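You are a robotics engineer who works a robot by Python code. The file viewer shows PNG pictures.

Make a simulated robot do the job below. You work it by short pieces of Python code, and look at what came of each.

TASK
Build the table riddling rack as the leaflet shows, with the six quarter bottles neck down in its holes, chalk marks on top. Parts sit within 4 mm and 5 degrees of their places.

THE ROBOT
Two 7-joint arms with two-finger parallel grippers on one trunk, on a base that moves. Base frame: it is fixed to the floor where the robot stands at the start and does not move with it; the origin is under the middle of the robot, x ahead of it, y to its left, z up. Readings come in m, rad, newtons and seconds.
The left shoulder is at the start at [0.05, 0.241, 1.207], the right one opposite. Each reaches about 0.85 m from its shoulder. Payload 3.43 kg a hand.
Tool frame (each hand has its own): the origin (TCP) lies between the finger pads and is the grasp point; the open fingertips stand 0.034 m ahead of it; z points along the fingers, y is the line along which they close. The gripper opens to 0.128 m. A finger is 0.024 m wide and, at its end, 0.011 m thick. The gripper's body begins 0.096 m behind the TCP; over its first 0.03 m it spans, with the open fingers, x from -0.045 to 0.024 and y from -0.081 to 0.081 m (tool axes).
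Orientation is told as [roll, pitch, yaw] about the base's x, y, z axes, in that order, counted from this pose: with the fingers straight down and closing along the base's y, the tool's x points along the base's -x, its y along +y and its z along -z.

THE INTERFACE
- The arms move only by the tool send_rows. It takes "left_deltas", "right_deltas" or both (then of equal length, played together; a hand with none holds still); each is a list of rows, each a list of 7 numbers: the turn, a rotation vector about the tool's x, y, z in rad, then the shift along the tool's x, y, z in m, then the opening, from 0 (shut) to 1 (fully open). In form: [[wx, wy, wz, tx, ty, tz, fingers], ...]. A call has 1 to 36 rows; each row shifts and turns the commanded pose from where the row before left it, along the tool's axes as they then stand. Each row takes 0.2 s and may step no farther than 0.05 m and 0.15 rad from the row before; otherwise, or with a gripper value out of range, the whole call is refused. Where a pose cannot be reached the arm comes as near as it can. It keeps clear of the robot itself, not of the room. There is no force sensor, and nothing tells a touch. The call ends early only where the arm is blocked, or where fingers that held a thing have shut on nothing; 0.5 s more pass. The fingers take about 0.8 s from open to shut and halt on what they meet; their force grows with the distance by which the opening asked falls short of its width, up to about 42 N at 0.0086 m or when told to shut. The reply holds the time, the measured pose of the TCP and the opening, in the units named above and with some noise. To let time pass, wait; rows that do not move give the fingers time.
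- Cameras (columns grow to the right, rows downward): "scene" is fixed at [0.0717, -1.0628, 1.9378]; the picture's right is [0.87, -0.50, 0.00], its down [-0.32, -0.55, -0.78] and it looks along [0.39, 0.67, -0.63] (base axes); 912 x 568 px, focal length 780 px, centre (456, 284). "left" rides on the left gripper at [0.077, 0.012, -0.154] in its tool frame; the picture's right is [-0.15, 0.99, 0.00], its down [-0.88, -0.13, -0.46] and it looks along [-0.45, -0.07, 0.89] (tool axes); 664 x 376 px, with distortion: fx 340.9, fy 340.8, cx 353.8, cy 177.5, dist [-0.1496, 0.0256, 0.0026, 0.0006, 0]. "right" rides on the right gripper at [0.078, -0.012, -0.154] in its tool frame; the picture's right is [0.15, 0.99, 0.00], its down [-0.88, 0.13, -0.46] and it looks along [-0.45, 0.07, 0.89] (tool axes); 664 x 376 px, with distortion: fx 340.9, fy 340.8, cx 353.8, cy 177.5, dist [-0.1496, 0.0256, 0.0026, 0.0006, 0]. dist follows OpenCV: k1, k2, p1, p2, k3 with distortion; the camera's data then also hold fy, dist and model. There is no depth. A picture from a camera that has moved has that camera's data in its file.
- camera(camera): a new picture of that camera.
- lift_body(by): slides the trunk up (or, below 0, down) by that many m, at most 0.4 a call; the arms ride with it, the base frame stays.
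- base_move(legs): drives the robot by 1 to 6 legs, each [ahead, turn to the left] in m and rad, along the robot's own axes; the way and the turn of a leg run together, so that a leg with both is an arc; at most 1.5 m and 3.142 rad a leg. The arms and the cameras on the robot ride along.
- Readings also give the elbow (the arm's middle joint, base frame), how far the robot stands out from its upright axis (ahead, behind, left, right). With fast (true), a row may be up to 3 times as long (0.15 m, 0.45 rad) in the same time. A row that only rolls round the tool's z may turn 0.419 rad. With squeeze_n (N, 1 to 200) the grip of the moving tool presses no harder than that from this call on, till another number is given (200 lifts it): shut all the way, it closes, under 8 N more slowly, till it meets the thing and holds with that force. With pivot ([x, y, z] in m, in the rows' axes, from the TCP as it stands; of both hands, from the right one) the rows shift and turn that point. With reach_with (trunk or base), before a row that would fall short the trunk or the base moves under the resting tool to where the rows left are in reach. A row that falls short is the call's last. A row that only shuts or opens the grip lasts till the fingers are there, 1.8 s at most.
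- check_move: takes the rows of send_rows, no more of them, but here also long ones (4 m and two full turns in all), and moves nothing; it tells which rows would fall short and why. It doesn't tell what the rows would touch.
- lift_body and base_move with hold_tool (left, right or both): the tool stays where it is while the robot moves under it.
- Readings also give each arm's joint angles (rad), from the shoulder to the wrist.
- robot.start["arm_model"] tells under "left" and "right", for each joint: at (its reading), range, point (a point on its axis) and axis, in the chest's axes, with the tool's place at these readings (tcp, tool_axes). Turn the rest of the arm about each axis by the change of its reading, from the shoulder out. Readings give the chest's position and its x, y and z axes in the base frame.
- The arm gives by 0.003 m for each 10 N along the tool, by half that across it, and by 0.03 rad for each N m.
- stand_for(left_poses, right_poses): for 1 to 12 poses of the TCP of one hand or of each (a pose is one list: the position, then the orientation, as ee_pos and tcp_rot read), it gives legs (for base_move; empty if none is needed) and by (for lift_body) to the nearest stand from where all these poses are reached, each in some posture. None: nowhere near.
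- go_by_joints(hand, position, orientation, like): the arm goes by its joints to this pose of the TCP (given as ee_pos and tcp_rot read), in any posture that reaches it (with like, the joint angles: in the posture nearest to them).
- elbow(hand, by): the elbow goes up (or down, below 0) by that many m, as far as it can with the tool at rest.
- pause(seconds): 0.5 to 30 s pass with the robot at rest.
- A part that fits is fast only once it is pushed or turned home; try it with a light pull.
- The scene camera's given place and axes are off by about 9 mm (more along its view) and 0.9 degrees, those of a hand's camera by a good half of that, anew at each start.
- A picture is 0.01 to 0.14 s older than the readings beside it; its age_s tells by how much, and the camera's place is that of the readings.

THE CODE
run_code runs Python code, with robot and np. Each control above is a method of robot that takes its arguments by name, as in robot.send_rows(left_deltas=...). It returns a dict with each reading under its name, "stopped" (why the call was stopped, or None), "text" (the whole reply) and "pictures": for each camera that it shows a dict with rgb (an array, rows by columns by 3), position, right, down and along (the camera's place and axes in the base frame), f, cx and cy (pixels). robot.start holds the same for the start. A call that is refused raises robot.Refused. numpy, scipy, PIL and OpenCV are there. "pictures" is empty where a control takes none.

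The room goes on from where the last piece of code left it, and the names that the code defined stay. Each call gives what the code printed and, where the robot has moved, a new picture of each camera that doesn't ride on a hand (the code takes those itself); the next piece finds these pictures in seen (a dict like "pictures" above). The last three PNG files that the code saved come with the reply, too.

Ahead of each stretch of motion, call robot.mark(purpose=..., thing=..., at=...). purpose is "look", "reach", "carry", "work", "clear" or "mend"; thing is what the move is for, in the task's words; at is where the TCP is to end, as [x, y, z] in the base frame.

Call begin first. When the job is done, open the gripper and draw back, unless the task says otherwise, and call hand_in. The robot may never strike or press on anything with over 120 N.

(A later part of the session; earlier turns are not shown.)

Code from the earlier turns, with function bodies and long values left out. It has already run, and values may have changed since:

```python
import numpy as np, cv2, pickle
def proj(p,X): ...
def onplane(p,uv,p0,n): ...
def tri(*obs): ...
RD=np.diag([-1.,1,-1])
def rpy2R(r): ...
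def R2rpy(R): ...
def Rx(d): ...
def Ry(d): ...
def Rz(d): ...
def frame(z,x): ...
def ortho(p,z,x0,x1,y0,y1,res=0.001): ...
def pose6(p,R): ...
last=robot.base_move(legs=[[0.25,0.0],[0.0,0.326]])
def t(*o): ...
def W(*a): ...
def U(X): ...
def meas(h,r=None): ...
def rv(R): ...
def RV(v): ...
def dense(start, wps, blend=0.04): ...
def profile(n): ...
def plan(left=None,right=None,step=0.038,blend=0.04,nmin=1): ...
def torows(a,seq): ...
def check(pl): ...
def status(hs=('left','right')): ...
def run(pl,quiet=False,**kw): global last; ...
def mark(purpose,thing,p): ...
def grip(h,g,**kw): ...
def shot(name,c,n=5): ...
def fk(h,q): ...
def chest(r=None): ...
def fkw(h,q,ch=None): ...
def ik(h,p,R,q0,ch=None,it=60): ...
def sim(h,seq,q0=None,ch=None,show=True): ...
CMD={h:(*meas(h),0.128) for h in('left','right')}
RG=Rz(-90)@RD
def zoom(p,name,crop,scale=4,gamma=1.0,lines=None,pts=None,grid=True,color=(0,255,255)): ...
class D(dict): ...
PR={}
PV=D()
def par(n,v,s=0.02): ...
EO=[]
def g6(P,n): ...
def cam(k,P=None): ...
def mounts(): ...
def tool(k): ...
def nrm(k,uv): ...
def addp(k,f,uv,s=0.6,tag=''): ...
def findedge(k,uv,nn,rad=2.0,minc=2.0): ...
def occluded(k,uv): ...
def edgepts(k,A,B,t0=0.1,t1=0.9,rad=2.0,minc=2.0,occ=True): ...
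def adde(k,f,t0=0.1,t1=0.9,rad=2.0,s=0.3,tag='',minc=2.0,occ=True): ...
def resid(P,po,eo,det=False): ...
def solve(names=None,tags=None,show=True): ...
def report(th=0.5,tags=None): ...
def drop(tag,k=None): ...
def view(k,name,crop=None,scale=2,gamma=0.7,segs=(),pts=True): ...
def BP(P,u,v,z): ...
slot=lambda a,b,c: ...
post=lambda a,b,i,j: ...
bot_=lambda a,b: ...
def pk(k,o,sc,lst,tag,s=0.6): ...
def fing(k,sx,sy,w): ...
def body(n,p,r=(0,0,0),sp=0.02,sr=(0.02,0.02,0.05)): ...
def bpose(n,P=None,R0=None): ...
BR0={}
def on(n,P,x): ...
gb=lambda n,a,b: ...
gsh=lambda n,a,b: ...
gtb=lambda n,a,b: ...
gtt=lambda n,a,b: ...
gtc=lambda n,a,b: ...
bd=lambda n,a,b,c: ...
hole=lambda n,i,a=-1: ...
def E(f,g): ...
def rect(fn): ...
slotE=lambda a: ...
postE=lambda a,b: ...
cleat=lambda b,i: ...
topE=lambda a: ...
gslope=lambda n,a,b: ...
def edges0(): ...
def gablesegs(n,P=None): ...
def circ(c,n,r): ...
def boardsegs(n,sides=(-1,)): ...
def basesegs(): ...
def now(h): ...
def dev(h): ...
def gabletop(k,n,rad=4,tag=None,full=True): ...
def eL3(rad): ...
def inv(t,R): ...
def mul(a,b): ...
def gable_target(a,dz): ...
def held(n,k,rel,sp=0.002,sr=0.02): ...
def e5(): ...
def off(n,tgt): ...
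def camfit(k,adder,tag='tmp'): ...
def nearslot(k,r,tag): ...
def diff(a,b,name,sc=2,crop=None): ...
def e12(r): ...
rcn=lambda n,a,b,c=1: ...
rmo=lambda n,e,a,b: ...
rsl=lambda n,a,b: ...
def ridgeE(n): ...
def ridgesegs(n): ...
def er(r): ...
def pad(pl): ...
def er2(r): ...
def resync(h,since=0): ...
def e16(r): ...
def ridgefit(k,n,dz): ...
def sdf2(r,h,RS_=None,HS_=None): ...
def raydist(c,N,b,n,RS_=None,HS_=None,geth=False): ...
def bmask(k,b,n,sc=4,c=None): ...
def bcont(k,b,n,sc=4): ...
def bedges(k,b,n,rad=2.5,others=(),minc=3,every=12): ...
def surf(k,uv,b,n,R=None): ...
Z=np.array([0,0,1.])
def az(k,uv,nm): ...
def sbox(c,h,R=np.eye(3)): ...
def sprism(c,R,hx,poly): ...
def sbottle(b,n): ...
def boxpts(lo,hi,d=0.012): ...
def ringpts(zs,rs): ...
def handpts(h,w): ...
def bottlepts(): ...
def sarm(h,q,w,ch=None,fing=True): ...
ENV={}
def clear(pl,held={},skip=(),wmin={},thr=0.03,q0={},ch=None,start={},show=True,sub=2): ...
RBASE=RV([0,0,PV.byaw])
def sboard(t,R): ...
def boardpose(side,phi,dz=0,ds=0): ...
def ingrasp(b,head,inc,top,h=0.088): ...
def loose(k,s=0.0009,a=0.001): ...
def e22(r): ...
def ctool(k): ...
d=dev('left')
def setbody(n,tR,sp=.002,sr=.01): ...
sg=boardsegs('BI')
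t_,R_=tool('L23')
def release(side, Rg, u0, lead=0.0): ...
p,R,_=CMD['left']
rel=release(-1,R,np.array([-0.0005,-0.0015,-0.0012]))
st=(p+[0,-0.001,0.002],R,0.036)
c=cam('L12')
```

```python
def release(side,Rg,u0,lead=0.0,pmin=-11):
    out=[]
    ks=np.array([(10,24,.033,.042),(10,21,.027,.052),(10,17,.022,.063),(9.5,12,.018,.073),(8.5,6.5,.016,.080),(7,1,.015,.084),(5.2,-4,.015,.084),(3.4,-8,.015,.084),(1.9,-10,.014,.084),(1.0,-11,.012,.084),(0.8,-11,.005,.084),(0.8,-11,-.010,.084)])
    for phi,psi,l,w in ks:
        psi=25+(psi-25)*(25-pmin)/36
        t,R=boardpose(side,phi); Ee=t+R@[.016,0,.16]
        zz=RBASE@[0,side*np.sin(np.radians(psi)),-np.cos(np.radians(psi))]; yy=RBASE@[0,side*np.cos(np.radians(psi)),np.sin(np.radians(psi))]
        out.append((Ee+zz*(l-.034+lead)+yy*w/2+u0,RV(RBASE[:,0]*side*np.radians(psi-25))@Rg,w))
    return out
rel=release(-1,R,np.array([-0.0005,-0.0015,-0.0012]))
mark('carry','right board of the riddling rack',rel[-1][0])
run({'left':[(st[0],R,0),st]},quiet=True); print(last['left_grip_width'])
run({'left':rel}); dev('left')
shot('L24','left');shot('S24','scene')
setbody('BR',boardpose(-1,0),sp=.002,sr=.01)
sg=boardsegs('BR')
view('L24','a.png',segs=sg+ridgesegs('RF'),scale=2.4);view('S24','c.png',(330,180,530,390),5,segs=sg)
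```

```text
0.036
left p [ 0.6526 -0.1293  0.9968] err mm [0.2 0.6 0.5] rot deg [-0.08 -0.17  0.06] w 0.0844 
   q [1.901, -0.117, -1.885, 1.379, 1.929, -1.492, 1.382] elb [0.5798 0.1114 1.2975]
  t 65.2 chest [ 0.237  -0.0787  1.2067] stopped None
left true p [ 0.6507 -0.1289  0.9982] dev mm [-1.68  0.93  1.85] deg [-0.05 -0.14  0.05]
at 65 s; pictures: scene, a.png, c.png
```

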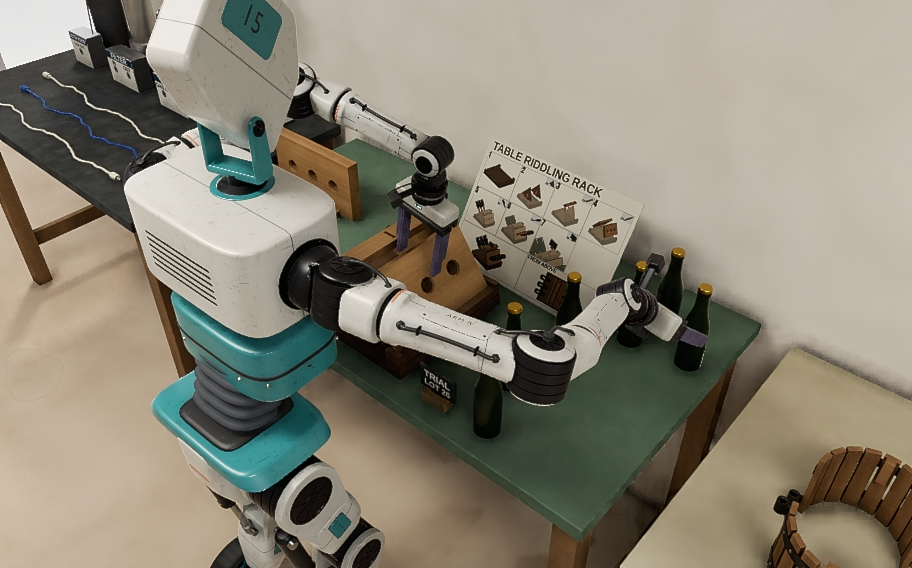

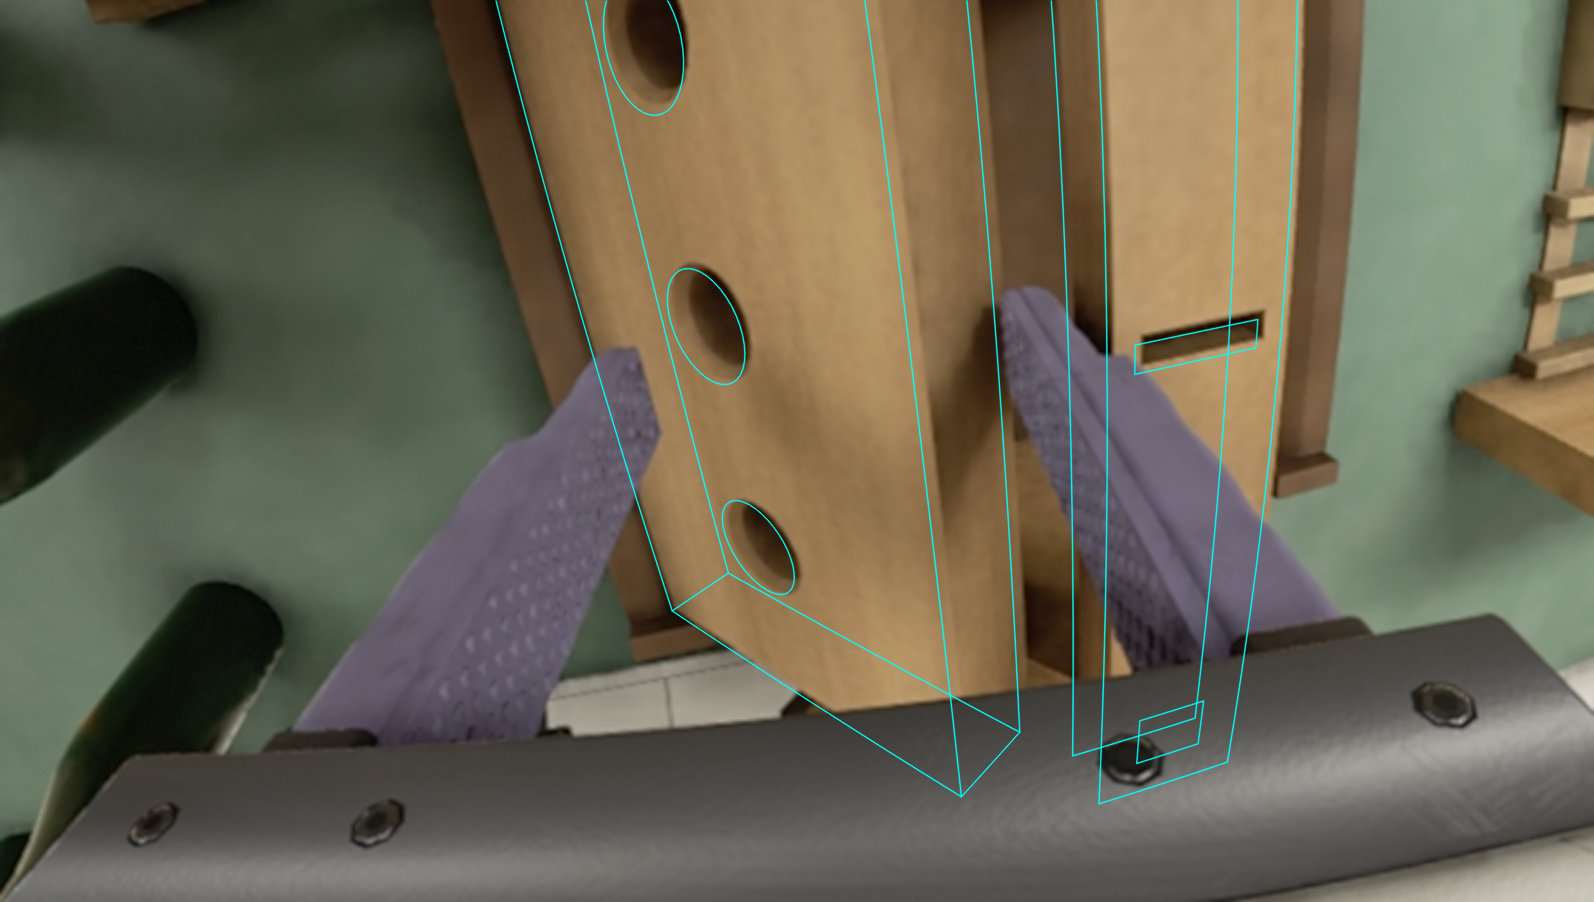

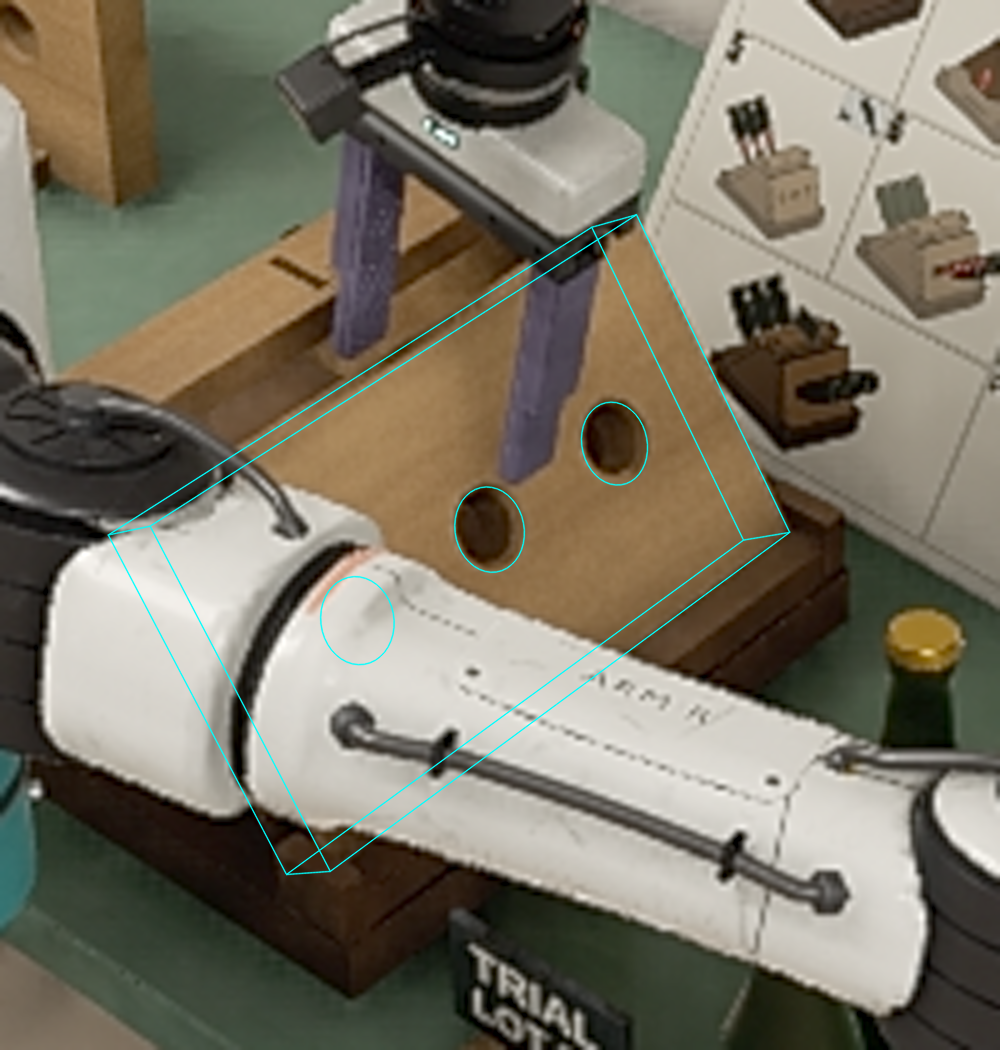

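```python
CO=[]
def addc(k,f,rad=2,s=0.3,tag='',a0=0,a1=360,minc=1.5,occ=True,mask=None):
    c0,n,r=f(PV); c=cam(k); F_=frame(n,[1,0,0.01]); a=np.radians(np.linspace(a0,a1,25)[:-1])
    X=lambda a:c0+r*(np.cos(a)[:,None]*F_[:,0]+np.sin(a)[:,None]*F_[:,1]); uv=proj(c,X(a)); d=proj(c,X(a+.01))-uv; d/=np.linalg.norm(d,axis=1)[:,None]
    ok=~occluded(k,uv) if occ else np.ones(len(uv),bool)
    if mask is not None: ok&=mask[np.clip(uv[:,1].astype(int),0,mask.shape[0]-1),np.clip(uv[:,0].astype(int),0,mask.shape[1]-1)]==0
    e=findedge(k,uv[ok],np.c_[-d[:,1],d[:,0]][ok],rad,minc)
    if len(e)>2: EO.append((k,f,nrm(k,e),s*max(1,np.sqrt(len(e)/6)),tag,e))
def resid(P,po,eo,det=False):
    C={}; r=[]; dd=[]
    for k,f,n,s,tag in po:
        c=C.get(k) or C.setdefault(k,cam(k,P)); x=(f(P)-c['position'])@c['R']; e=(x[:2]/x[2]-n[:2])*c['f']; r.append(e/s); dd.append((k,tag,'p',e))
    for k,f,n,s,tag,_ in eo:
        c=C.get(k) or C.setdefault(k,cam(k,P)); G=f(P)
        if len(G)==2:
            A,B=G; l=np.cross(A-c['position'],B-c['position'])@c['R']; e=n@l/np.hypot(l[0],l[1])*c['f']
        else:
            c0,nn,rr=G; d=n@c['R'].T; X=c['position']+d*(((c0-c['position'])@nn)/(d@nn))[:,None]-c0; X/=np.linalg.norm(X,axis=1)[:,None]
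            l=np.cross(c0+rr*X-c['position'],np.cross(nn,X))@c['R']; e=(n*l).sum(1)/np.hypot(l[:,0],l[:,1])*c['f']
        r.append(e/s); dd.append((k,tag,'e',e))
    return dd if det else np.concatenate(r)
holeC=lambda n,i:(lambda P:(hole(n,i)(P),bpose(n,P)[1][:,0],P.hr))
loose('L24');loose('L14')
def e24(r):
    for k in('L24','S24','L14'): drop('e.',k)
    drop('e.hole')
    Q=ridgeE('RF');k='L24';n='BR'
    adde(k,Q['top'][1],.2,.65,rad=r,tag='e.RFt1');adde(k,Q['top'][3],.52,.8,rad=r,tag='e.RFt3');adde(k,Q['bot'][3],.55,.8,rad=r,tag='e.RFb3')
    for i,e in enumerate(Q['sl']): adde(k,e,*((.15,.85) if i%2==0 else (.35,.65)),rad=r,tag='e.RFs%d'%i)
    for a,c in((-1,1),(1,1),(-1,0)): adde(k,E(bd(n,a,-1,c),bd(n,a,1,c)),.05,.8,rad=r,tag='e.BRt%d%d'%(a,c))
    adde(k,E(bd(n,-1,-1,0),bd(n,-1,-1,1)),.05,.6,rad=r,tag='e.BRe')
    for b in(-1,1): adde(k,cleat(b,2),.2,.95,rad=r,tag='e.cl2%d'%b)
    for i in(1,2): adde(k,postE(1,1)[i],.25,.75,rad=r,tag='e.post%d'%i)
    for i in(-1,0,1): addc(k,holeC(n,i),r,tag='e.holeR%d'%i)
    for i in(-1,0): addc('S24',holeC(n,i),1.5,.5,tag='e.holeR%d'%i); addc('L11',holeC('B1',i),2,tag='e.hole1%d'%i); addc('L2',holeC('B2',i),2,tag='e.hole2%d'%i)
    addc('L2',holeC('B2',1),2,tag='e.hole21');addc('L14',holeC('B2',0),2,tag='e.hole20')
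    for m in('B1','B2'):
        for a in(-1,1): adde('L14',E(bd(m,a,-1,1),bd(m,a,1,1)),.2,.8,rad=r,tag='e.%st%d'%(m,a))
    k='S24'
    adde(k,E(bd(n,-1,-1,0),bd(n,-1,-1,1)),.05,.95,rad=1.5,tag='e.BRe');adde(k,E(bd(n,-1,-1,0),bd(n,-1,1,0)),.03,.38,rad=1.5,tag='e.BRb')
e24(4);solve(show=False);e24(2);solve(show=False);report(.6)
off('BR',boardpose(-1,0));print({n:round(PV[n],4) for n in('dt','dl','dh','hz','hp','hr','B2u','B2v','B2z','B2c','bu','bv','byaw','zb')},g6(PV,'left')*1e3)
ENV['BR']=sboard(*bpose('BR'))
p,R,w=CMD['left']
g2=on('B2',PV,(0,-0.0055,PV.dh-0.003))+[0,-0.0005,-0.001]; g2R=RV([0,0,PV.B2c])@Rx(20)@RG
pl=plan(left=[(p-R[:,2]*0.085,R,0.07),([0.80,0.25,1.08],Rx(20)@Rz(-75)@RD,0.065),(g2-g2R[:,2]*0.075,g2R,0.065),(g2,g2R,0.065)],blend=[0.03,0.06,0.025],step=0.042)
qq,_=clear(pl); print(check(pl))
BT2=mul(inv(*bpose('B2')),(g2+[0,0.0005,0.001],g2R)); BPT2=(boxpts((-.016,-.145,0),(.016,.145,.16),.012)-BT2[0])@BT2[1]
hv=mul(boardpose(1,10,0.03),BT2); print(hv)
wb=[(g2+[0,-0.01,0.07],g2R,0),([0.70,0.25,1.06],Rx(10)@Rz(-55)@g2R,0),(hv[0]+[0,0.02,0.045],hv[1],0),(*hv,0)]
sv=CMD['left']; CMD['left']=(g2,g2R,0.)
pl2=plan(left=wb,blend=[.03,.08,.03],step=0.034); CMD['left']=sv
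q2,_=clear(pl2,held={'left':BPT2},skip=['B2'],wmin={'left':.032},q0=qq,start={'left':(g2,g2R,0.)})
rel2=release(1,hv[1],np.zeros(3))
clear({'left':rel2},q0=q2,start={'left':(*hv,0.032)});
```

```text
R0 fing0 pt [1.29 0.11]
L0 brd0 pt [-1.28  0.08]
R1 brd0 pt [-1.24  0.19]
R1 brd1 pt [-0.35  1.97]
R1 brd2 pt [-0.3  -1.21]
S0 ridge3 pt [-1.36  1.21]
R14 rc0 pt [-1.27 -0.89]
R14 rc1 pt [-1.77 -0.  ]
R14 fing1 pt [-1.15  1.45]
R14 fing2 pt [0.05 1.68]
L0 e.cl1-1 edge n 8 mean -0.40 sd 1.16
L1 e.cl1-1 edge n 20 mean 0.10 sd 1.13
L0 e.G2.-1.-1 edge n 19 mean -0.45 sd 0.40
L3 e.G1s-1 edge n 25 mean -0.26 sd 0.74
L3 e.G2x1 edge n 8 mean 0.17 sd 0.61
L12 e.F1s edge n 18 mean -0.11 sd 0.74
L11 e.G1x1 edge n 6 mean 0.19 sd 0.65
L22 e.BHt-1 edge n 21 mean -0.12 sd 0.66
S22 e.BHd edge n 3 mean 0.11 sd 0.95
offset mm [0.46 0.6  0.67] deg [-0.2   0.06  0.11]
{'dt': np.float64(0.0161), 'dl': np.float64(0.145), 'dh': np.float64(0.1591), 'hz': np.float64(0.0793), 'hp': np.float64(0.0799), 'hr': np.float64(0.018), 'B2u': np.float64(0.8384), 'B2v': np.float64(0.4147), 'B2z': np.float64(0.8041), 'B2c': np.float64(-0.0094), 'bu': np.float64(0.654), 'bv': np.float64(-0.0438), 'byaw': np.float64(-0.0108), 'zb': np.float64(0.8294)} [ 6.3703 -0.1421 11.2511  6.987  -0.8286  4.7486]
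left maxerr 0.0002 q [ 1.7   0.64 -2.02  0.8   1.55 -1.42 -1.43] margins [0.96 0.25 0.55 0.76 0.85 0.26 1.57] elb [0.541 0.336 1.231]
  clear: l.upper-chest -7mm@3; l.fing-ridge 6mm@0.5; l.fing-BR 7mm@0.5; l.fing-B2 16mm@20 | rows 20
every row is in reach
(array([0.6492, 0.0265, 1.0124]), array([[ 0.9381, -0.0107,  0.3461],
       [-0.1548, -0.9071,  0.3915],
       [ 0.3097, -0.4209, -0.8526]]))
left maxerr 0.0002 q [ 1.98  0.22 -1.93  2.    1.53 -1.63 -1.53] margins [0.86 0.62 0.53 0.41 1.28 0.34 1.41] elb [0.568 0.214 1.323]
  clear: l.held-holder -18mm@0.5; l.held-table 6mm@0.5; l.held-post11 10mm@21; l.held-post-11 10mm@21; l.held-gable-1 17mm@21; l.held-gable1 17mm@21; l.fing-ridge 18mm@21; l.held-cleat1 26mm@21 | rows 21
left maxerr 0.0002 q [ 1.88  0.79 -1.87  2.25  1.35 -1.14 -1.61] margins [1.01 0.62 0.6  0.27 1.37 0.4  1.39] elb [0.506 0.371 1.272]
  clear: l.fing-ridge 2mm@10 | rows 12
at 65 s; pictures: scene
```

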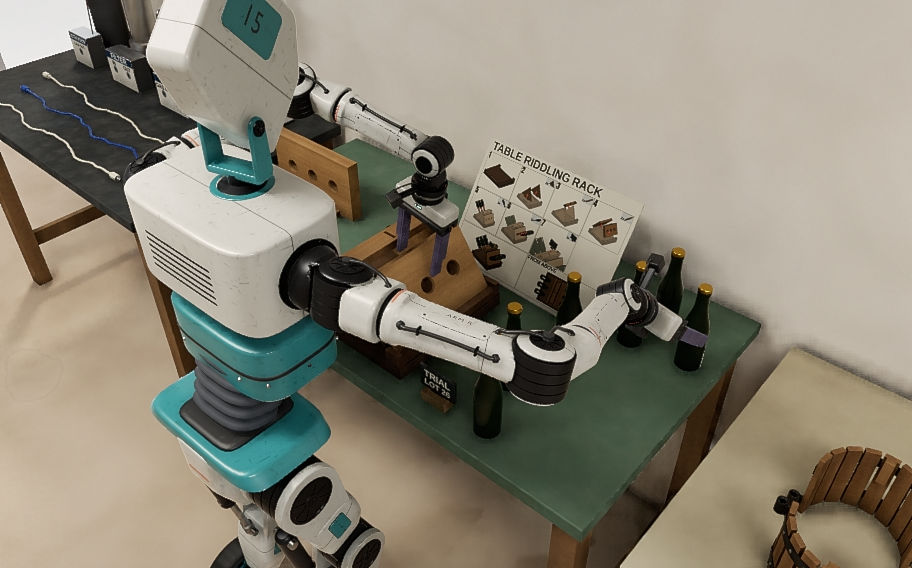

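```python
p,R,w=CMD['left']
pl=plan(left=[(p+[0,-0.004,0.09],Rx(-8)@R,0.075),([0.80,0.25,1.08],Rx(20)@Rz(-75)@RD,0.065),(g2-g2R[:,2]*0.075,g2R,0.065),(g2,g2R,0.065)],blend=[0.03,0.06,0.025],step=0.042)
qq,_=clear(pl); tx=check(pl); assert 'every row' in tx
mark('reach','left board of the riddling rack',g2)
run(pl); dev('left')
shot('L25','left');shot('S25','scene')
view('L25','a.png',segs=boardsegs('B2'),scale=2.4);view('S25','c.png',(270,100,530,330),4,segs=boardsegs('B2')+boardsegs('BR'))
```

```text
left maxerr 0.0002 q [ 1.69  0.64 -2.01  0.8   1.55 -1.43 -1.43] margins [0.96 0.28 0.56 0.76 0.85 0.25 1.57] elb [0.541 0.337 1.23 ]
  clear: l.upper-chest -0mm@0.5; l.fing-ridge 6mm@0.5; l.fing-BR 7mm@0.5; l.fing-B2 16mm@20 | rows 20
left p [0.8392 0.4106 0.9587] err mm [ 0.5  2.1 -0.5] rot deg [-0.    0.   -0.07] w 0.0671 
   q [1.674, 0.653, -1.958, 0.796, 1.508, -1.438, -1.433] elb [0.5418 0.3381 1.226 ]
  t 69.7 chest [ 0.237  -0.0787  1.2075] stopped None
left true p [0.8384 0.4106 0.9583] dev mm [-0.28  2.02 -0.87] deg [ 0.08 -0.09 -0.01]
at 70 s; pictures: scene, a.png, c.png
```

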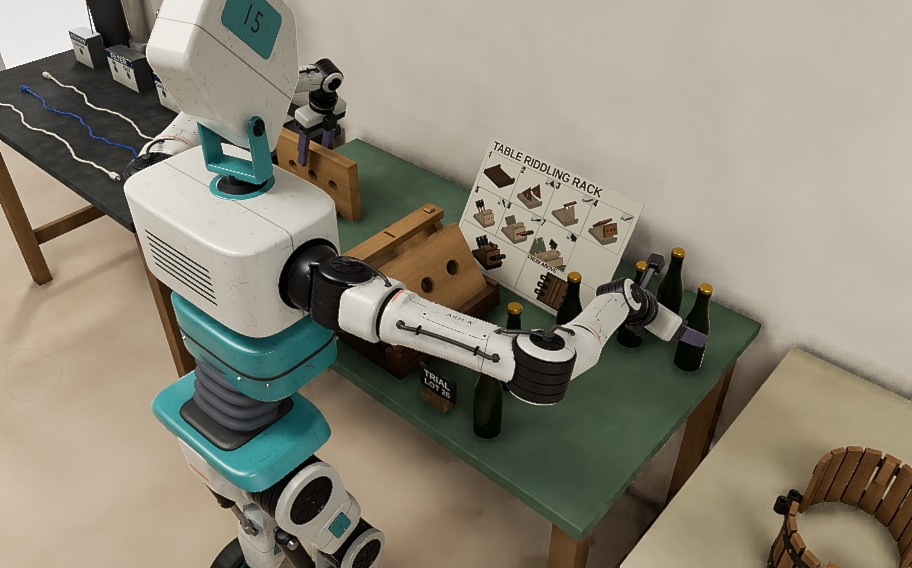

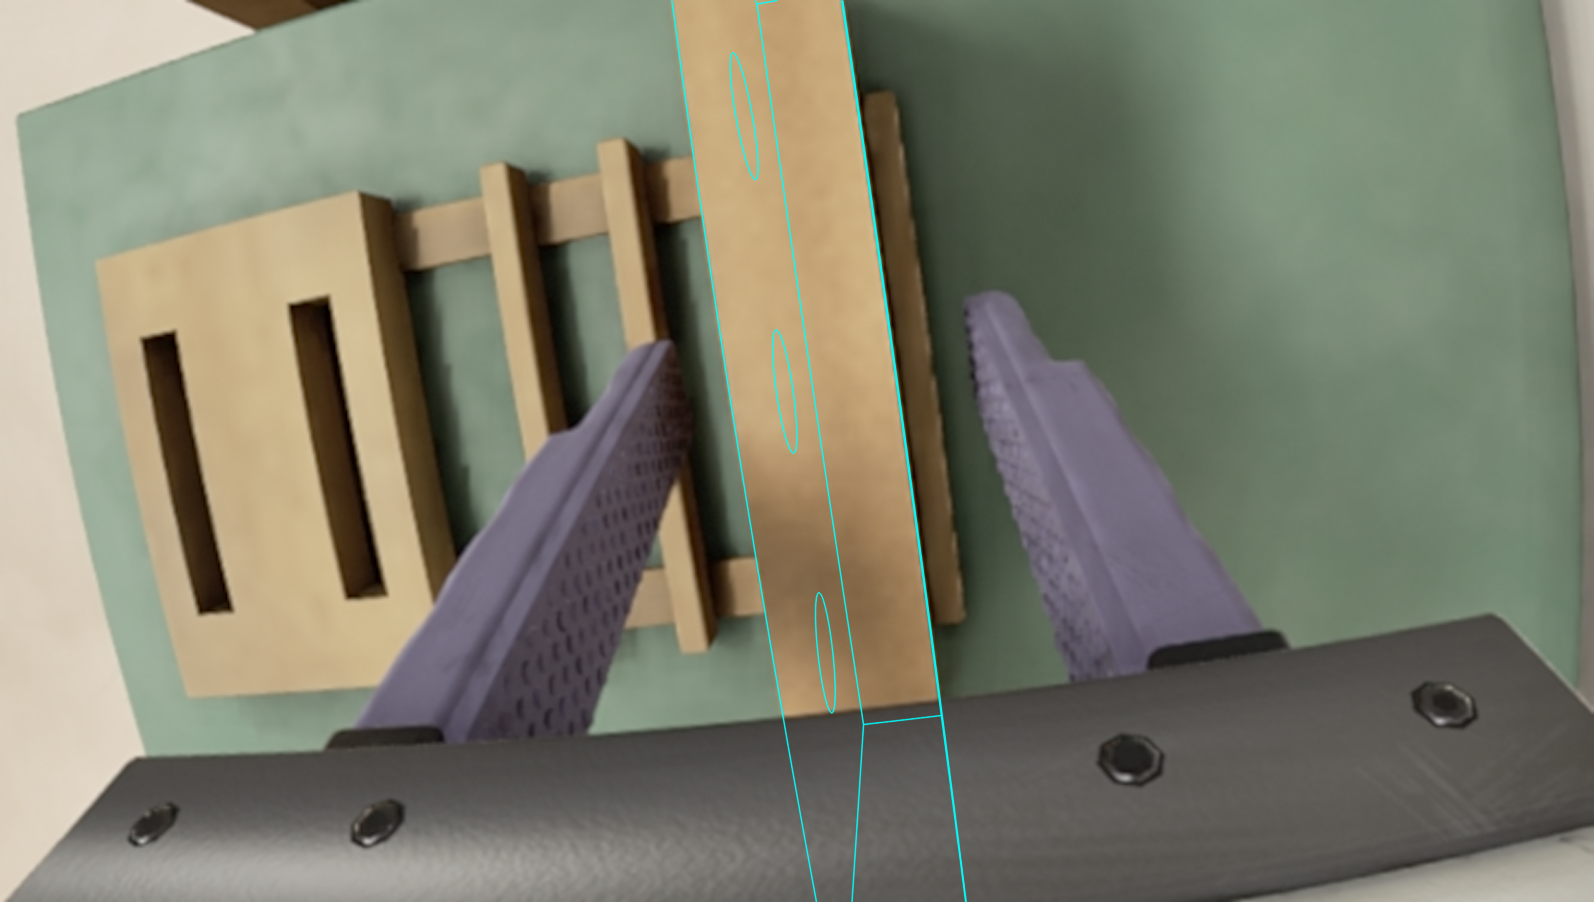

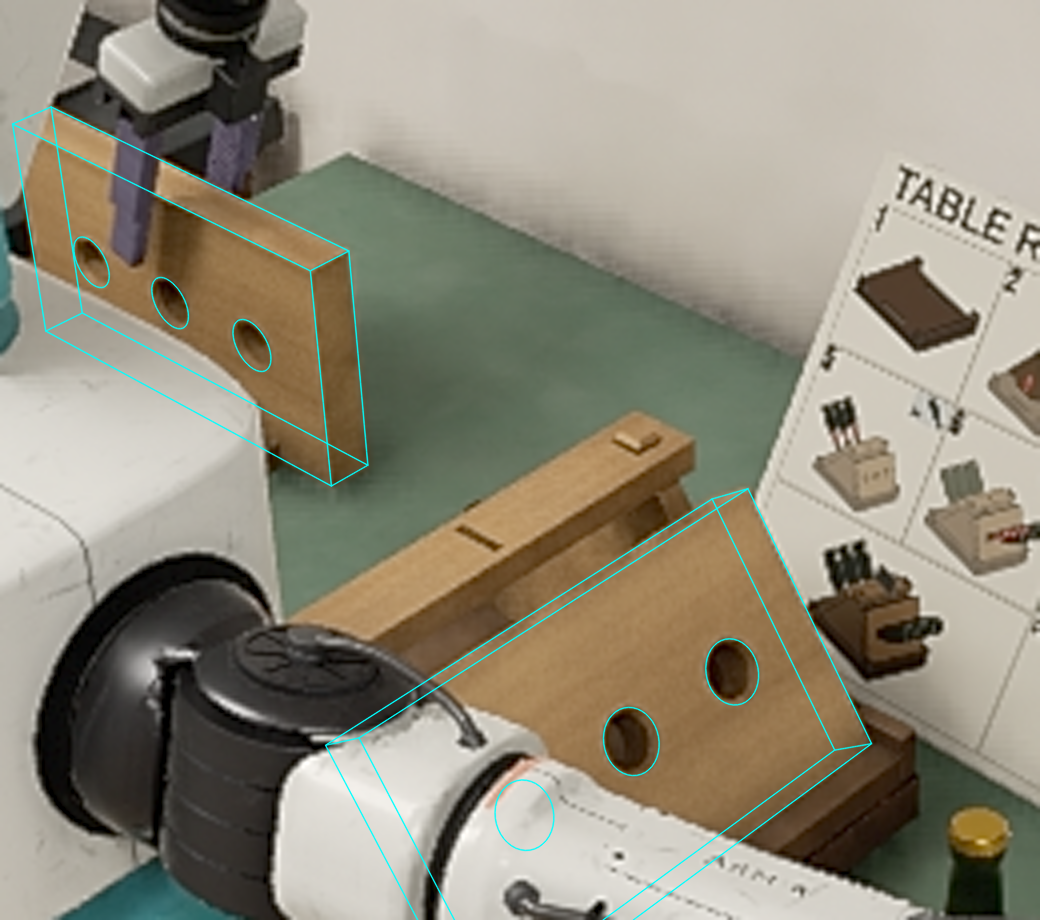

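```python
mark('reach','left board of the riddling rack',g2)
grip('left',0.0); assert 0.028<last['left_grip_width']<0.034
shot('L26','left'); mounts(); loose('L25');loose('L26')
body('HO',(.5887,.417,.8239),(0,0,-.01),sp=(.001,.0005,.001),sr=(.001,.001,.003))
par('ow',.0105);par('ol',.0615)
hs_=lambda e,a,b:(lambda P:on('HO',P,(e*.04+a*P.ow,b*P.ol,0)))
def eho(r):
    drop('e.HO')
    for k,es in(('L11',[1]),('L14',[-1,1]),('L25',[-1,1]),('L26',[-1,1])):
        for e in es:
            for i,ed in enumerate(rect(lambda a,b:hs_(e,a,b))): adde(k,ed,*((.08,.92) if i%2==0 else (.3,.7)),rad=r,tag='e.HO%d.%d'%(e,i))
    for a in(-1,1): adde('L25',E(bd('B2',a,-1,1),bd('B2',a,1,1)),.3,.8,rad=r,tag='e.HOB2t%d'%a)
NM=[n for n in PR if n[:2]=='HO' or n[:4] in('L11_','L14_','L25_','L26_')]+['ow','ol']
eho(3);solve(NM,show=False);eho(2);solve(NM);report(.5,['e.HO'])
BT2=mul(inv(*bpose('B2')),ctool('L26')); print(BT2,ctool('L26')[0]-CMD['left'][0])
hv=mul(boardpose(1,10,0.03),BT2)
p,R,_=CMD['left']
wb=[(p+[0,-0.008,0.07],R,0),([0.70,0.25,1.06],Rx(10)@Rz(-55)@R,0),(hv[0]+[0,0.02,0.045],hv[1],0),(hv[0]-[0,.001,0],hv[1],0)]
pl=plan(left=wb,blend=[.03,.08,.03],step=0.034)
clear(pl,held={'left':BPT2},skip=['B2'],wmin={'left':.032}); tx=check(pl); print(tx); assert 'every row' in tx
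mark('carry','left board of the riddling rack',hv[0]-[0,0,0.03])
run(pl); dev('left'); ENV.pop('B2')
shot('L27','left');shot('S27','scene'); mounts()
held('BJ','L27',BT2,sp=.0015,sr=.01)
sg=basesegs()+boardsegs('BJ')+ridgesegs('RF')
view('L27','a.png',segs=sg,scale=2.4);view('S27','c.png',(320,160,480,300),7,segs=boardsegs('BJ'))
```

```text
left p [0.8387 0.4106 0.9587] err mm [ 0.   2.  -0.5] rot deg [-0.   -0.05 -0.09] w 0.032 
   q [1.674, 0.656, -1.958, 0.801, 1.508, -1.438, -1.431] elb [0.5414 0.3415 1.2262]
  t 70.9 chest [ 0.2369 -0.0788  1.2075] stopped None
cost 266.1 n 4483
HOu 0.5888(0.1); HOa 0.0000(0.9); HOv 0.4169(0.1); HOb -0.0010(1.0); HOz 0.8239(0.2); HOc -0.0100(1.1); ow 0.0103(0.0); ol 0.0617(0.1)
(array([-0.    , -0.0044,  0.1547]), array([[-0.001 ,  1.    ,  0.0032],
       [ 0.9395, -0.0001,  0.3425],
       [ 0.3425,  0.0034, -0.9395]])) [-0.      0.0016 -0.0003]
left maxerr 0.0001 q [ 1.94  0.23 -1.9   2.    1.5  -1.66 -1.54] margins [0.91 0.63 0.59 0.41 1.3  0.3  1.41] elb [0.572 0.218 1.313]
  clear: l.held-holder -18mm@0.5; l.held-table 6mm@0.5; l.held-post11 9mm@21; l.held-post-11 9mm@21; l.held-gable-1 16mm@21; l.held-gable1 16mm@21; l.fing-ridge 17mm@21; l.held-cleat1 26mm@21 | rows 21
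every row is in reach
left p [0.6496 0.0273 1.0107] err mm [-0.7  1.2 -0.5] rot deg [-0.49  0.09  0.12] w 0.032 
   q [1.946, 0.239, -1.902, 2.009, 1.499, -1.656, -1.527] elb [0.5703 0.2204 1.3119]
  t 75.7 chest [ 0.2385 -0.0796  1.2076] stopped None
left true p [0.6495 0.0271 1.0099] dev mm [-0.89  1.02 -1.3 ] deg [-0.5   0.05  0.23]
at 76 s; pictures: scene, a.png, c.png
```

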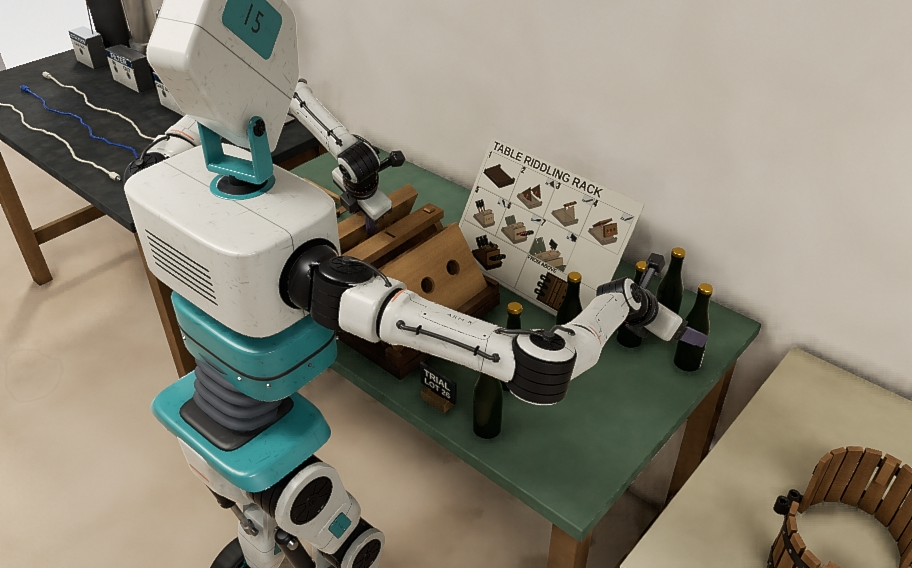

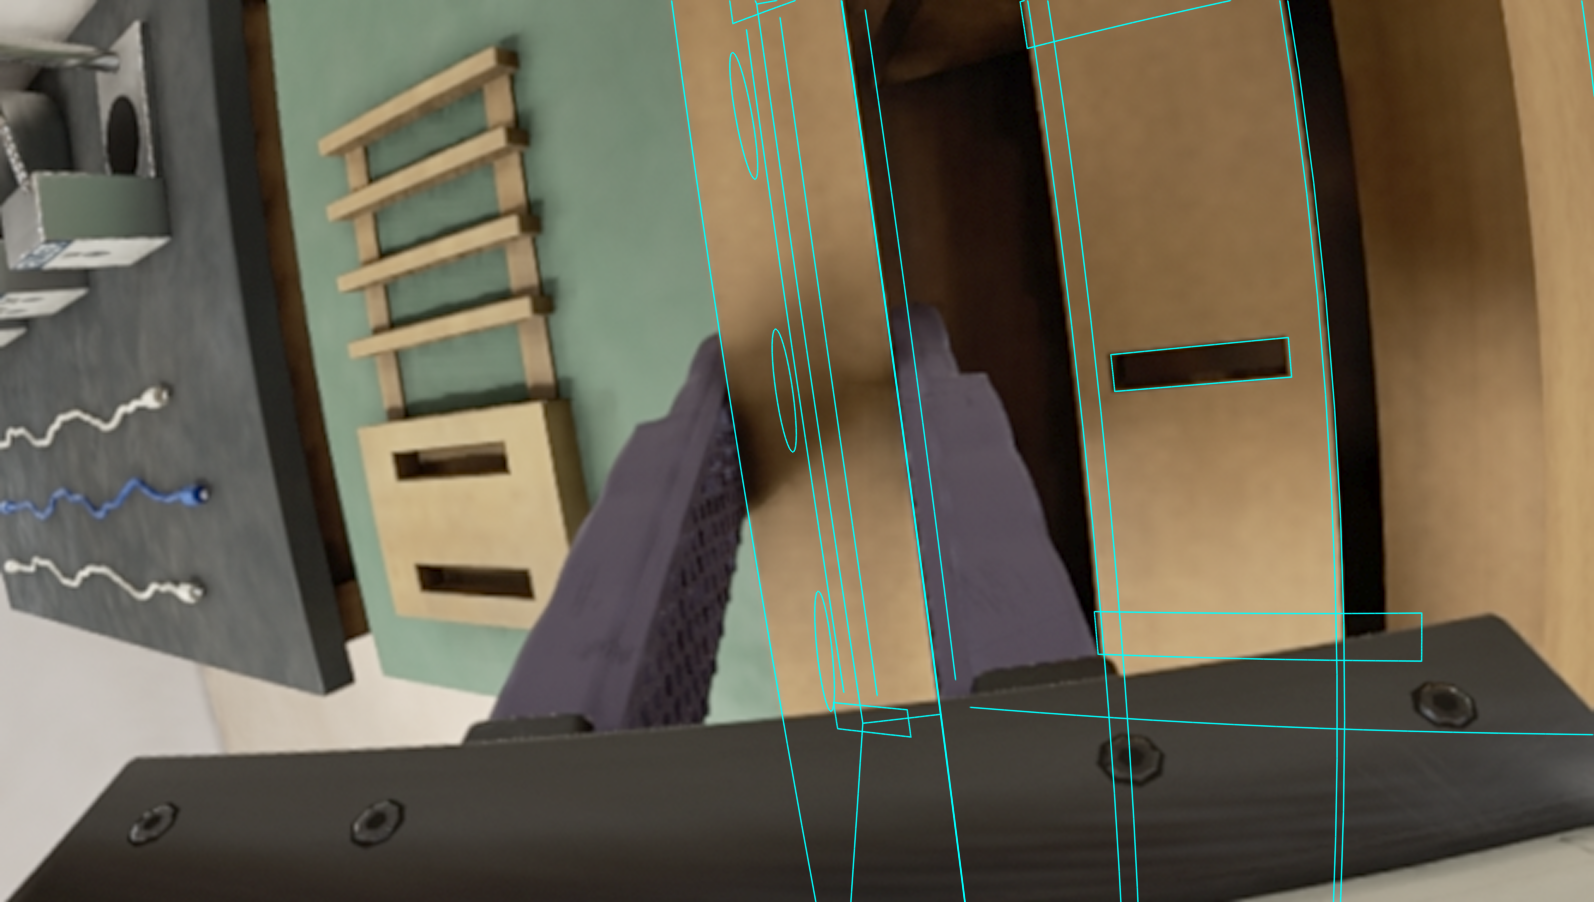

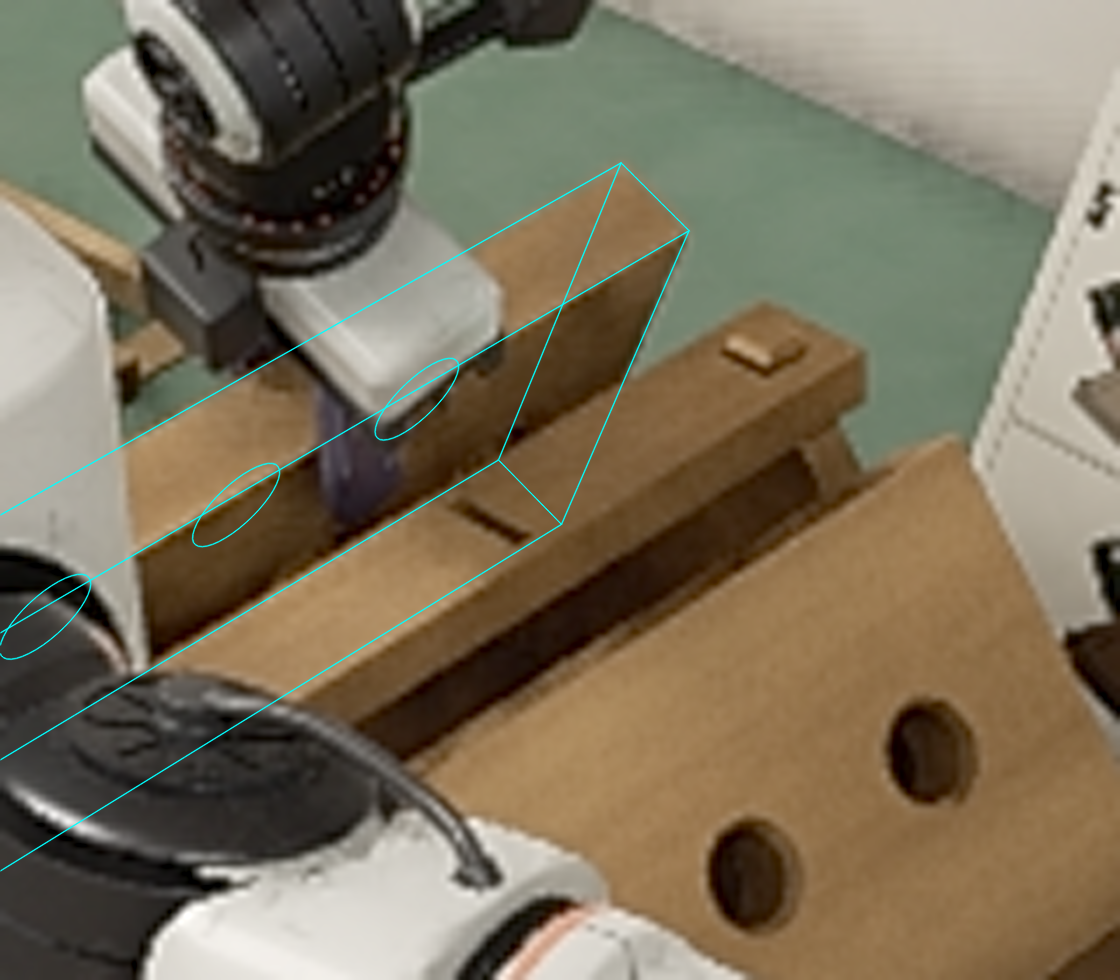

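```python
loose('L27')
def e27(r):
    drop('e.x27')
    Q=ridgeE('RF');k='L27';n='BJ'
    for i in(1,3): adde(k,Q['top'][i],.2,.8,rad=r,tag='e.x27RFt%d'%i)
    for i,e in enumerate(Q['sl']): adde(k,e,*((.15,.85) if i%2==0 else (.35,.65)),rad=r,tag='e.x27RFs%d'%i)
    for a in(-1,1): adde(k,E(bd(n,a,-1,1),bd(n,a,1,1)),.2,.8,rad=2,tag='e.x27t%d'%a)
    adde(k,E(bd('BR',1,-1,1),bd('BR',1,1,1)),.2,.7,rad=r,tag='e.x27BR')
    for e in(-1,1):
        for i,ed in enumerate(rect(lambda a,b:hs_(e,a,b))): adde(k,ed,*((.1,.9) if i%2==0 else (.3,.7)),rad=r,tag='e.x27HO%d.%d'%(e,i))
    k='S27'
    adde(k,E(bd(n,1,1,0),bd(n,1,1,1)),.55,.95,rad=1.5,tag='e.x27e');adde(k,E(bd(n,-1,1,1),bd(n,1,1,1)),.2,.8,rad=1.5,tag='e.x27c');adde(k,E(bd(n,-1,1,1),bd(n,-1,-1,1)),.02,.2,rad=1.5,tag='e.x27d');adde(k,E(bd(n,-1,1,1),bd(n,-1,-1,1)),.6,.72,rad=1.5,tag='e.x27f')
NM=[n for n in PR if n[:2]=='BJ' or n[:4]=='L27_']
e27(3);solve(NM,['e.x27'],False);e27(2);solve(NM,['e.x27']);report(.5,['e.x27'])
RBASE=RV([0,0,PV.byaw]); OB=BP(PV,0,0,PV.zb)
off('BJ',boardpose(1,10)); print(g6(PV,'L27_')*1e3)
tb=mul(ctool('L27'),inv(*BT2)); print('by tool',(tb[0]-boardpose(1,10)[0])*1e3,np.degrees(rv(tb[1]@boardpose(1,10)[1].T)))
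print('ends',[((on('BJ',PV,(-.016,b*PV.dl,0))-OB)@RBASE) for b in(-1,1)])
```

```text
cost 23.1 n 226
BJu 0.6541(0.7); BJa 0.0042(6.2); BJv 0.0911(1.0); BJb -0.0024(5.5); BJz 0.8692(0.5); BJc -0.0049(4.2)
L27 e.x27t-1 edge n 20 mean 0.11 sd 0.50
L27 e.x27t1 edge n 19 mean -0.05 sd 0.52
offset mm [-1.38 -1.43 28.54] deg [-0.26 -0.08 -0.12]
[-0.3023 -0.6147 -0.7836  1.4753 -1.3608  2.0887]
by tool [-1.0261 -1.6262 27.7864] [-0.4471  0.0303  0.0062]
ends [array([-0.1464,  0.1497,  0.0463]), array([0.1437, 0.1491, 0.0468])]
at 76 s; pictures: none, as the robot has not moved
```

```python
p,R,_=CMD['left']; p=p+[0.0012,0.0007,0]; R=Rx(0.35)@R
mark('carry','left board of the riddling rack',p-[0,0,0.028])
run({'left':[(p-[0,0,d],R,0) for d in(0.002,0.007,0.013,0.018,0.022)]}); d=dev('left')
assert d[2]<0.003
run({'left':[(p-[0,0,d],R,0) for d in(0.025,0.028,0.031)]}); d=dev('left')
shot('L28','left');shot('S28','scene')
setbody('BK',boardpose(1,10))
sg=boardsegs('BK')
view('L28','a.png',segs=sg+ridgesegs('RF'),scale=2);view('S28','c.png',(320,160,480,300),6,segs=sg)
```

```text
left p [0.6515 0.026  0.9931] err mm [-0.  -0.8  3.9] rot deg [-0.08 -1.26 -0.47] w 0.0319 
   q [1.915, 0.216, -1.937, 2.012, 1.44, -1.644, -1.496] elb [0.5767 0.2127 1.3001]
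  t 77.2 chest [ 0.2385 -0.0807  1.2058] stopped None
left true p [0.6504 0.0245 0.9921] dev mm [-1.14 -2.35  2.91] deg [-0.04 -1.23 -0.51]
left p [0.6498 0.023  0.9897] err mm [-1.8 -3.8  9.5] rot deg [ 1.13 -1.24 -0.19] w 0.032 
   q [1.902, 0.188, -1.944, 1.99, 1.443, -1.658, -1.492] elb [0.5805 0.2038 1.3001]
  t 78.1 chest [ 0.236  -0.0807  1.2078] stopped None
left true p [0.6499 0.022  0.9896] dev mm [-1.72 -4.83  9.44] deg [ 1.14 -1.27 -0.25]
at 78 s; pictures: scene, a.png, c.png
```

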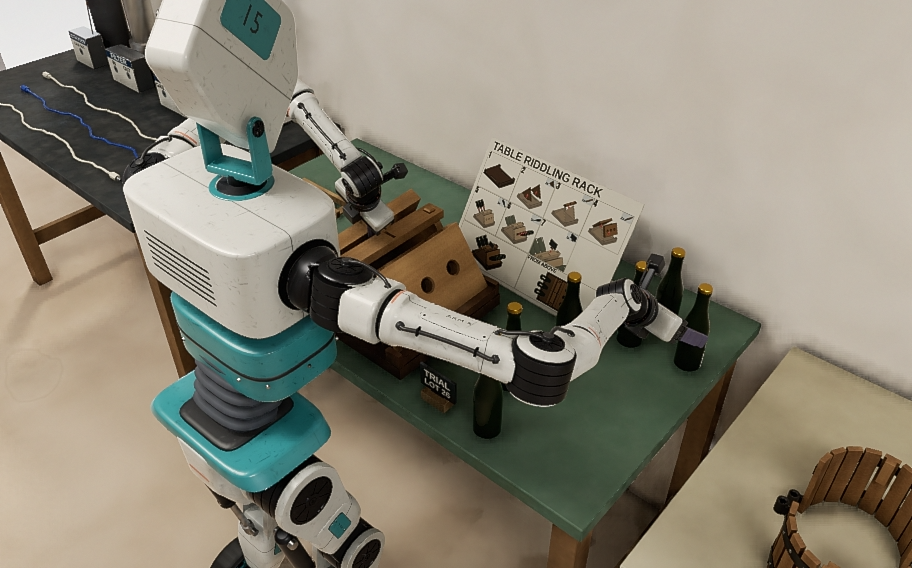

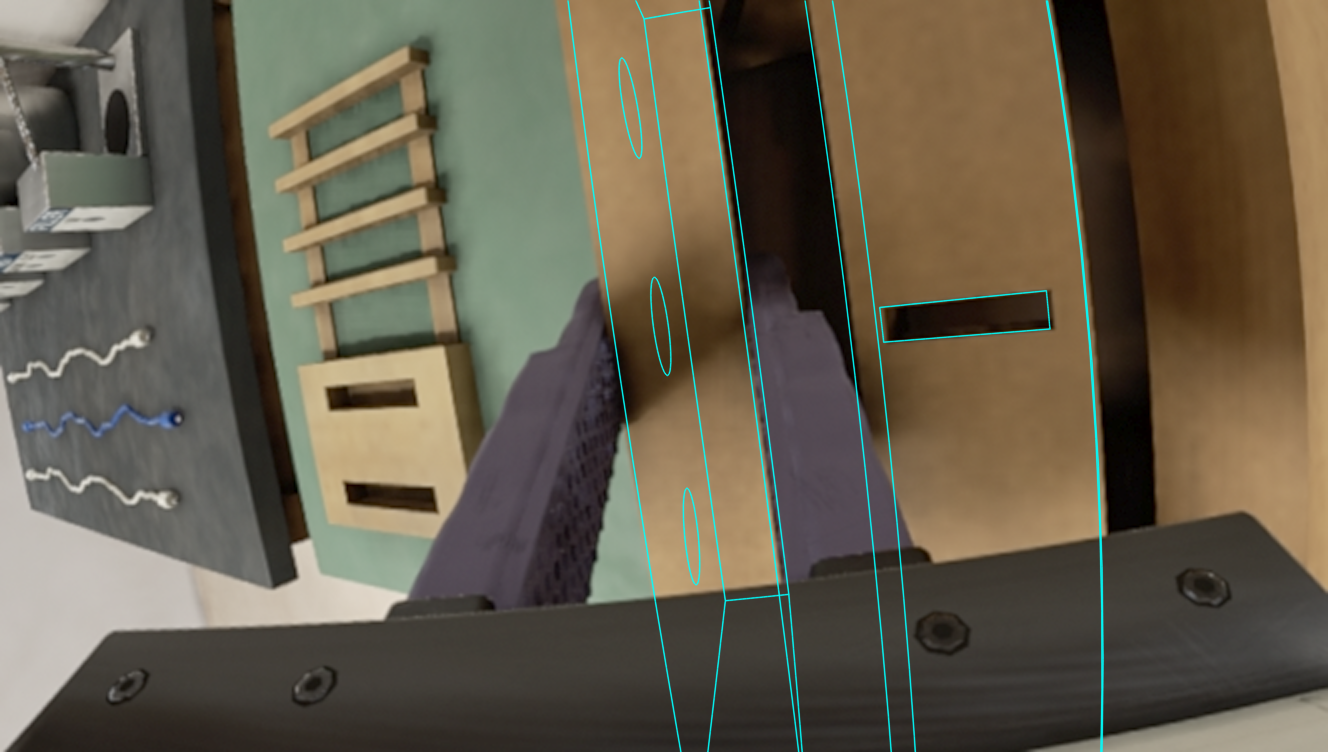

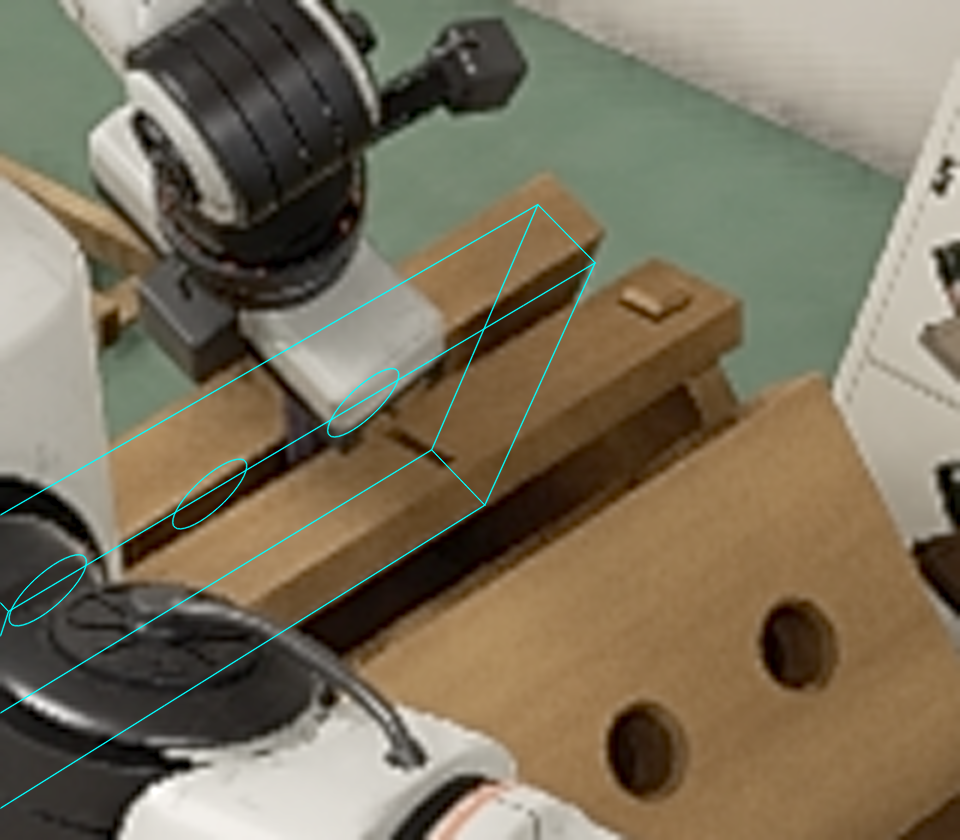

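```python
def boardfit(kL,kS,n,init,rs=(4,2),segsS=None,sp=.003,sr=.03):
    setbody(n,init,sp,sr); loose(kL); tg='t.'+n
    NM=[x for x in PR if x[:2]==n or x.startswith(kL+'_')]
    for r in rs:
        drop(tg); Q=ridgeE('RF');k=kL
        adde(k,Q['top'][3],.2,.8,rad=r,tag=tg+'RFt')
        for i,e in enumerate(Q['sl']): adde(k,e,*((.15,.85) if i%2==0 else (.35,.65)),rad=r,tag=tg+'RFs%d'%i)
        for a in(-1,1):
            adde(k,E(bd(n,a,-1,1),bd(n,a,1,1)),.6,.85,rad=r,tag=tg+'t%d'%a)
        adde(k,E(bd(n,-1,-1,1),bd(n,-1,1,1)),.2,.45,rad=r,tag=tg+'tb')
        adde(k,E(bd('BR',1,-1,1),bd('BR',1,1,1)),.2,.7,rad=r,tag=tg+'BR')
        for e in(-1,1):
            for i,ed in enumerate(rect(lambda a,b:hs_(e,a,b))): adde(k,ed,*((.1,.9) if i%2==0 else (.3,.7)),rad=min(r,3),tag=tg+'HO%d.%d'%(e,i))
        k=kS
        adde(k,E(bd(n,1,1,0),bd(n,1,1,1)),.75,.96,rad=2,tag=tg+'e');adde(k,E(bd(n,-1,1,1),bd(n,1,1,1)),.2,.8,rad=2,tag=tg+'c');adde(k,E(bd(n,-1,1,1),bd(n,-1,-1,1)),.02,.2,rad=2,tag=tg+'d');adde(k,E(bd(n,-1,1,1),bd(n,-1,-1,1)),.64,.74,rad=2,tag=tg+'f')
        solve(NM,[tg],False)
    report(.5,[tg]); off(n,boardpose(1,10)); print('cam corr',g6(PV,kL+'_')*1e3)
    print('ends',[((on(n,PV,(-.016,b*PV.dl,0))-OB)@RBASE) for b in(-1,1)],'inner',[((on(n,PV,(.016,b*PV.dl,0))-OB)@RBASE) for b in(-1,1)])
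    rel=mul(inv(*bpose(n)),ctool(kL)); print('in hand',rel[0]-BT2[0],np.degrees(rv(rel[1]@BT2[1].T)))
    for x in NM: PR.pop(x)
t_,R_=tool('L28'); init=mul((t_,Ry(-1)@R_),inv(*BT2))
boardfit('L28','S28','BK',init)
sg=boardsegs('BK')
view('L28','a.png',segs=sg+ridgesegs('RF'),scale=2);view('S28','c.png',(320,160,480,300),6,segs=sg);drop('t.');diff('L27','L28','d.png',3,(230,0,480,320))
```

```text
L28 t.BKRFt edge n 16 mean 0.39 sd 0.34
L28 t.BKtb edge n 17 mean 0.04 sd 0.51
offset mm [ 7.61 -1.18 12.19] deg [ 1.76 -3.17 -0.91]
cam corr [-0.0735  0.7215 -0.2621  1.258  -0.8345  0.4387]
ends [array([-0.1373,  0.1519,  0.0228]), array([0.1523, 0.1471, 0.0386])] inner [array([-0.137 ,  0.1234,  0.0084]), array([0.1526, 0.1185, 0.0242])]
in hand [-0.0003  0.0007 -0.0014] [-1.9017 -0.2493 -0.3129]
at 78 s; pictures: a.png, c.png, d.png
```

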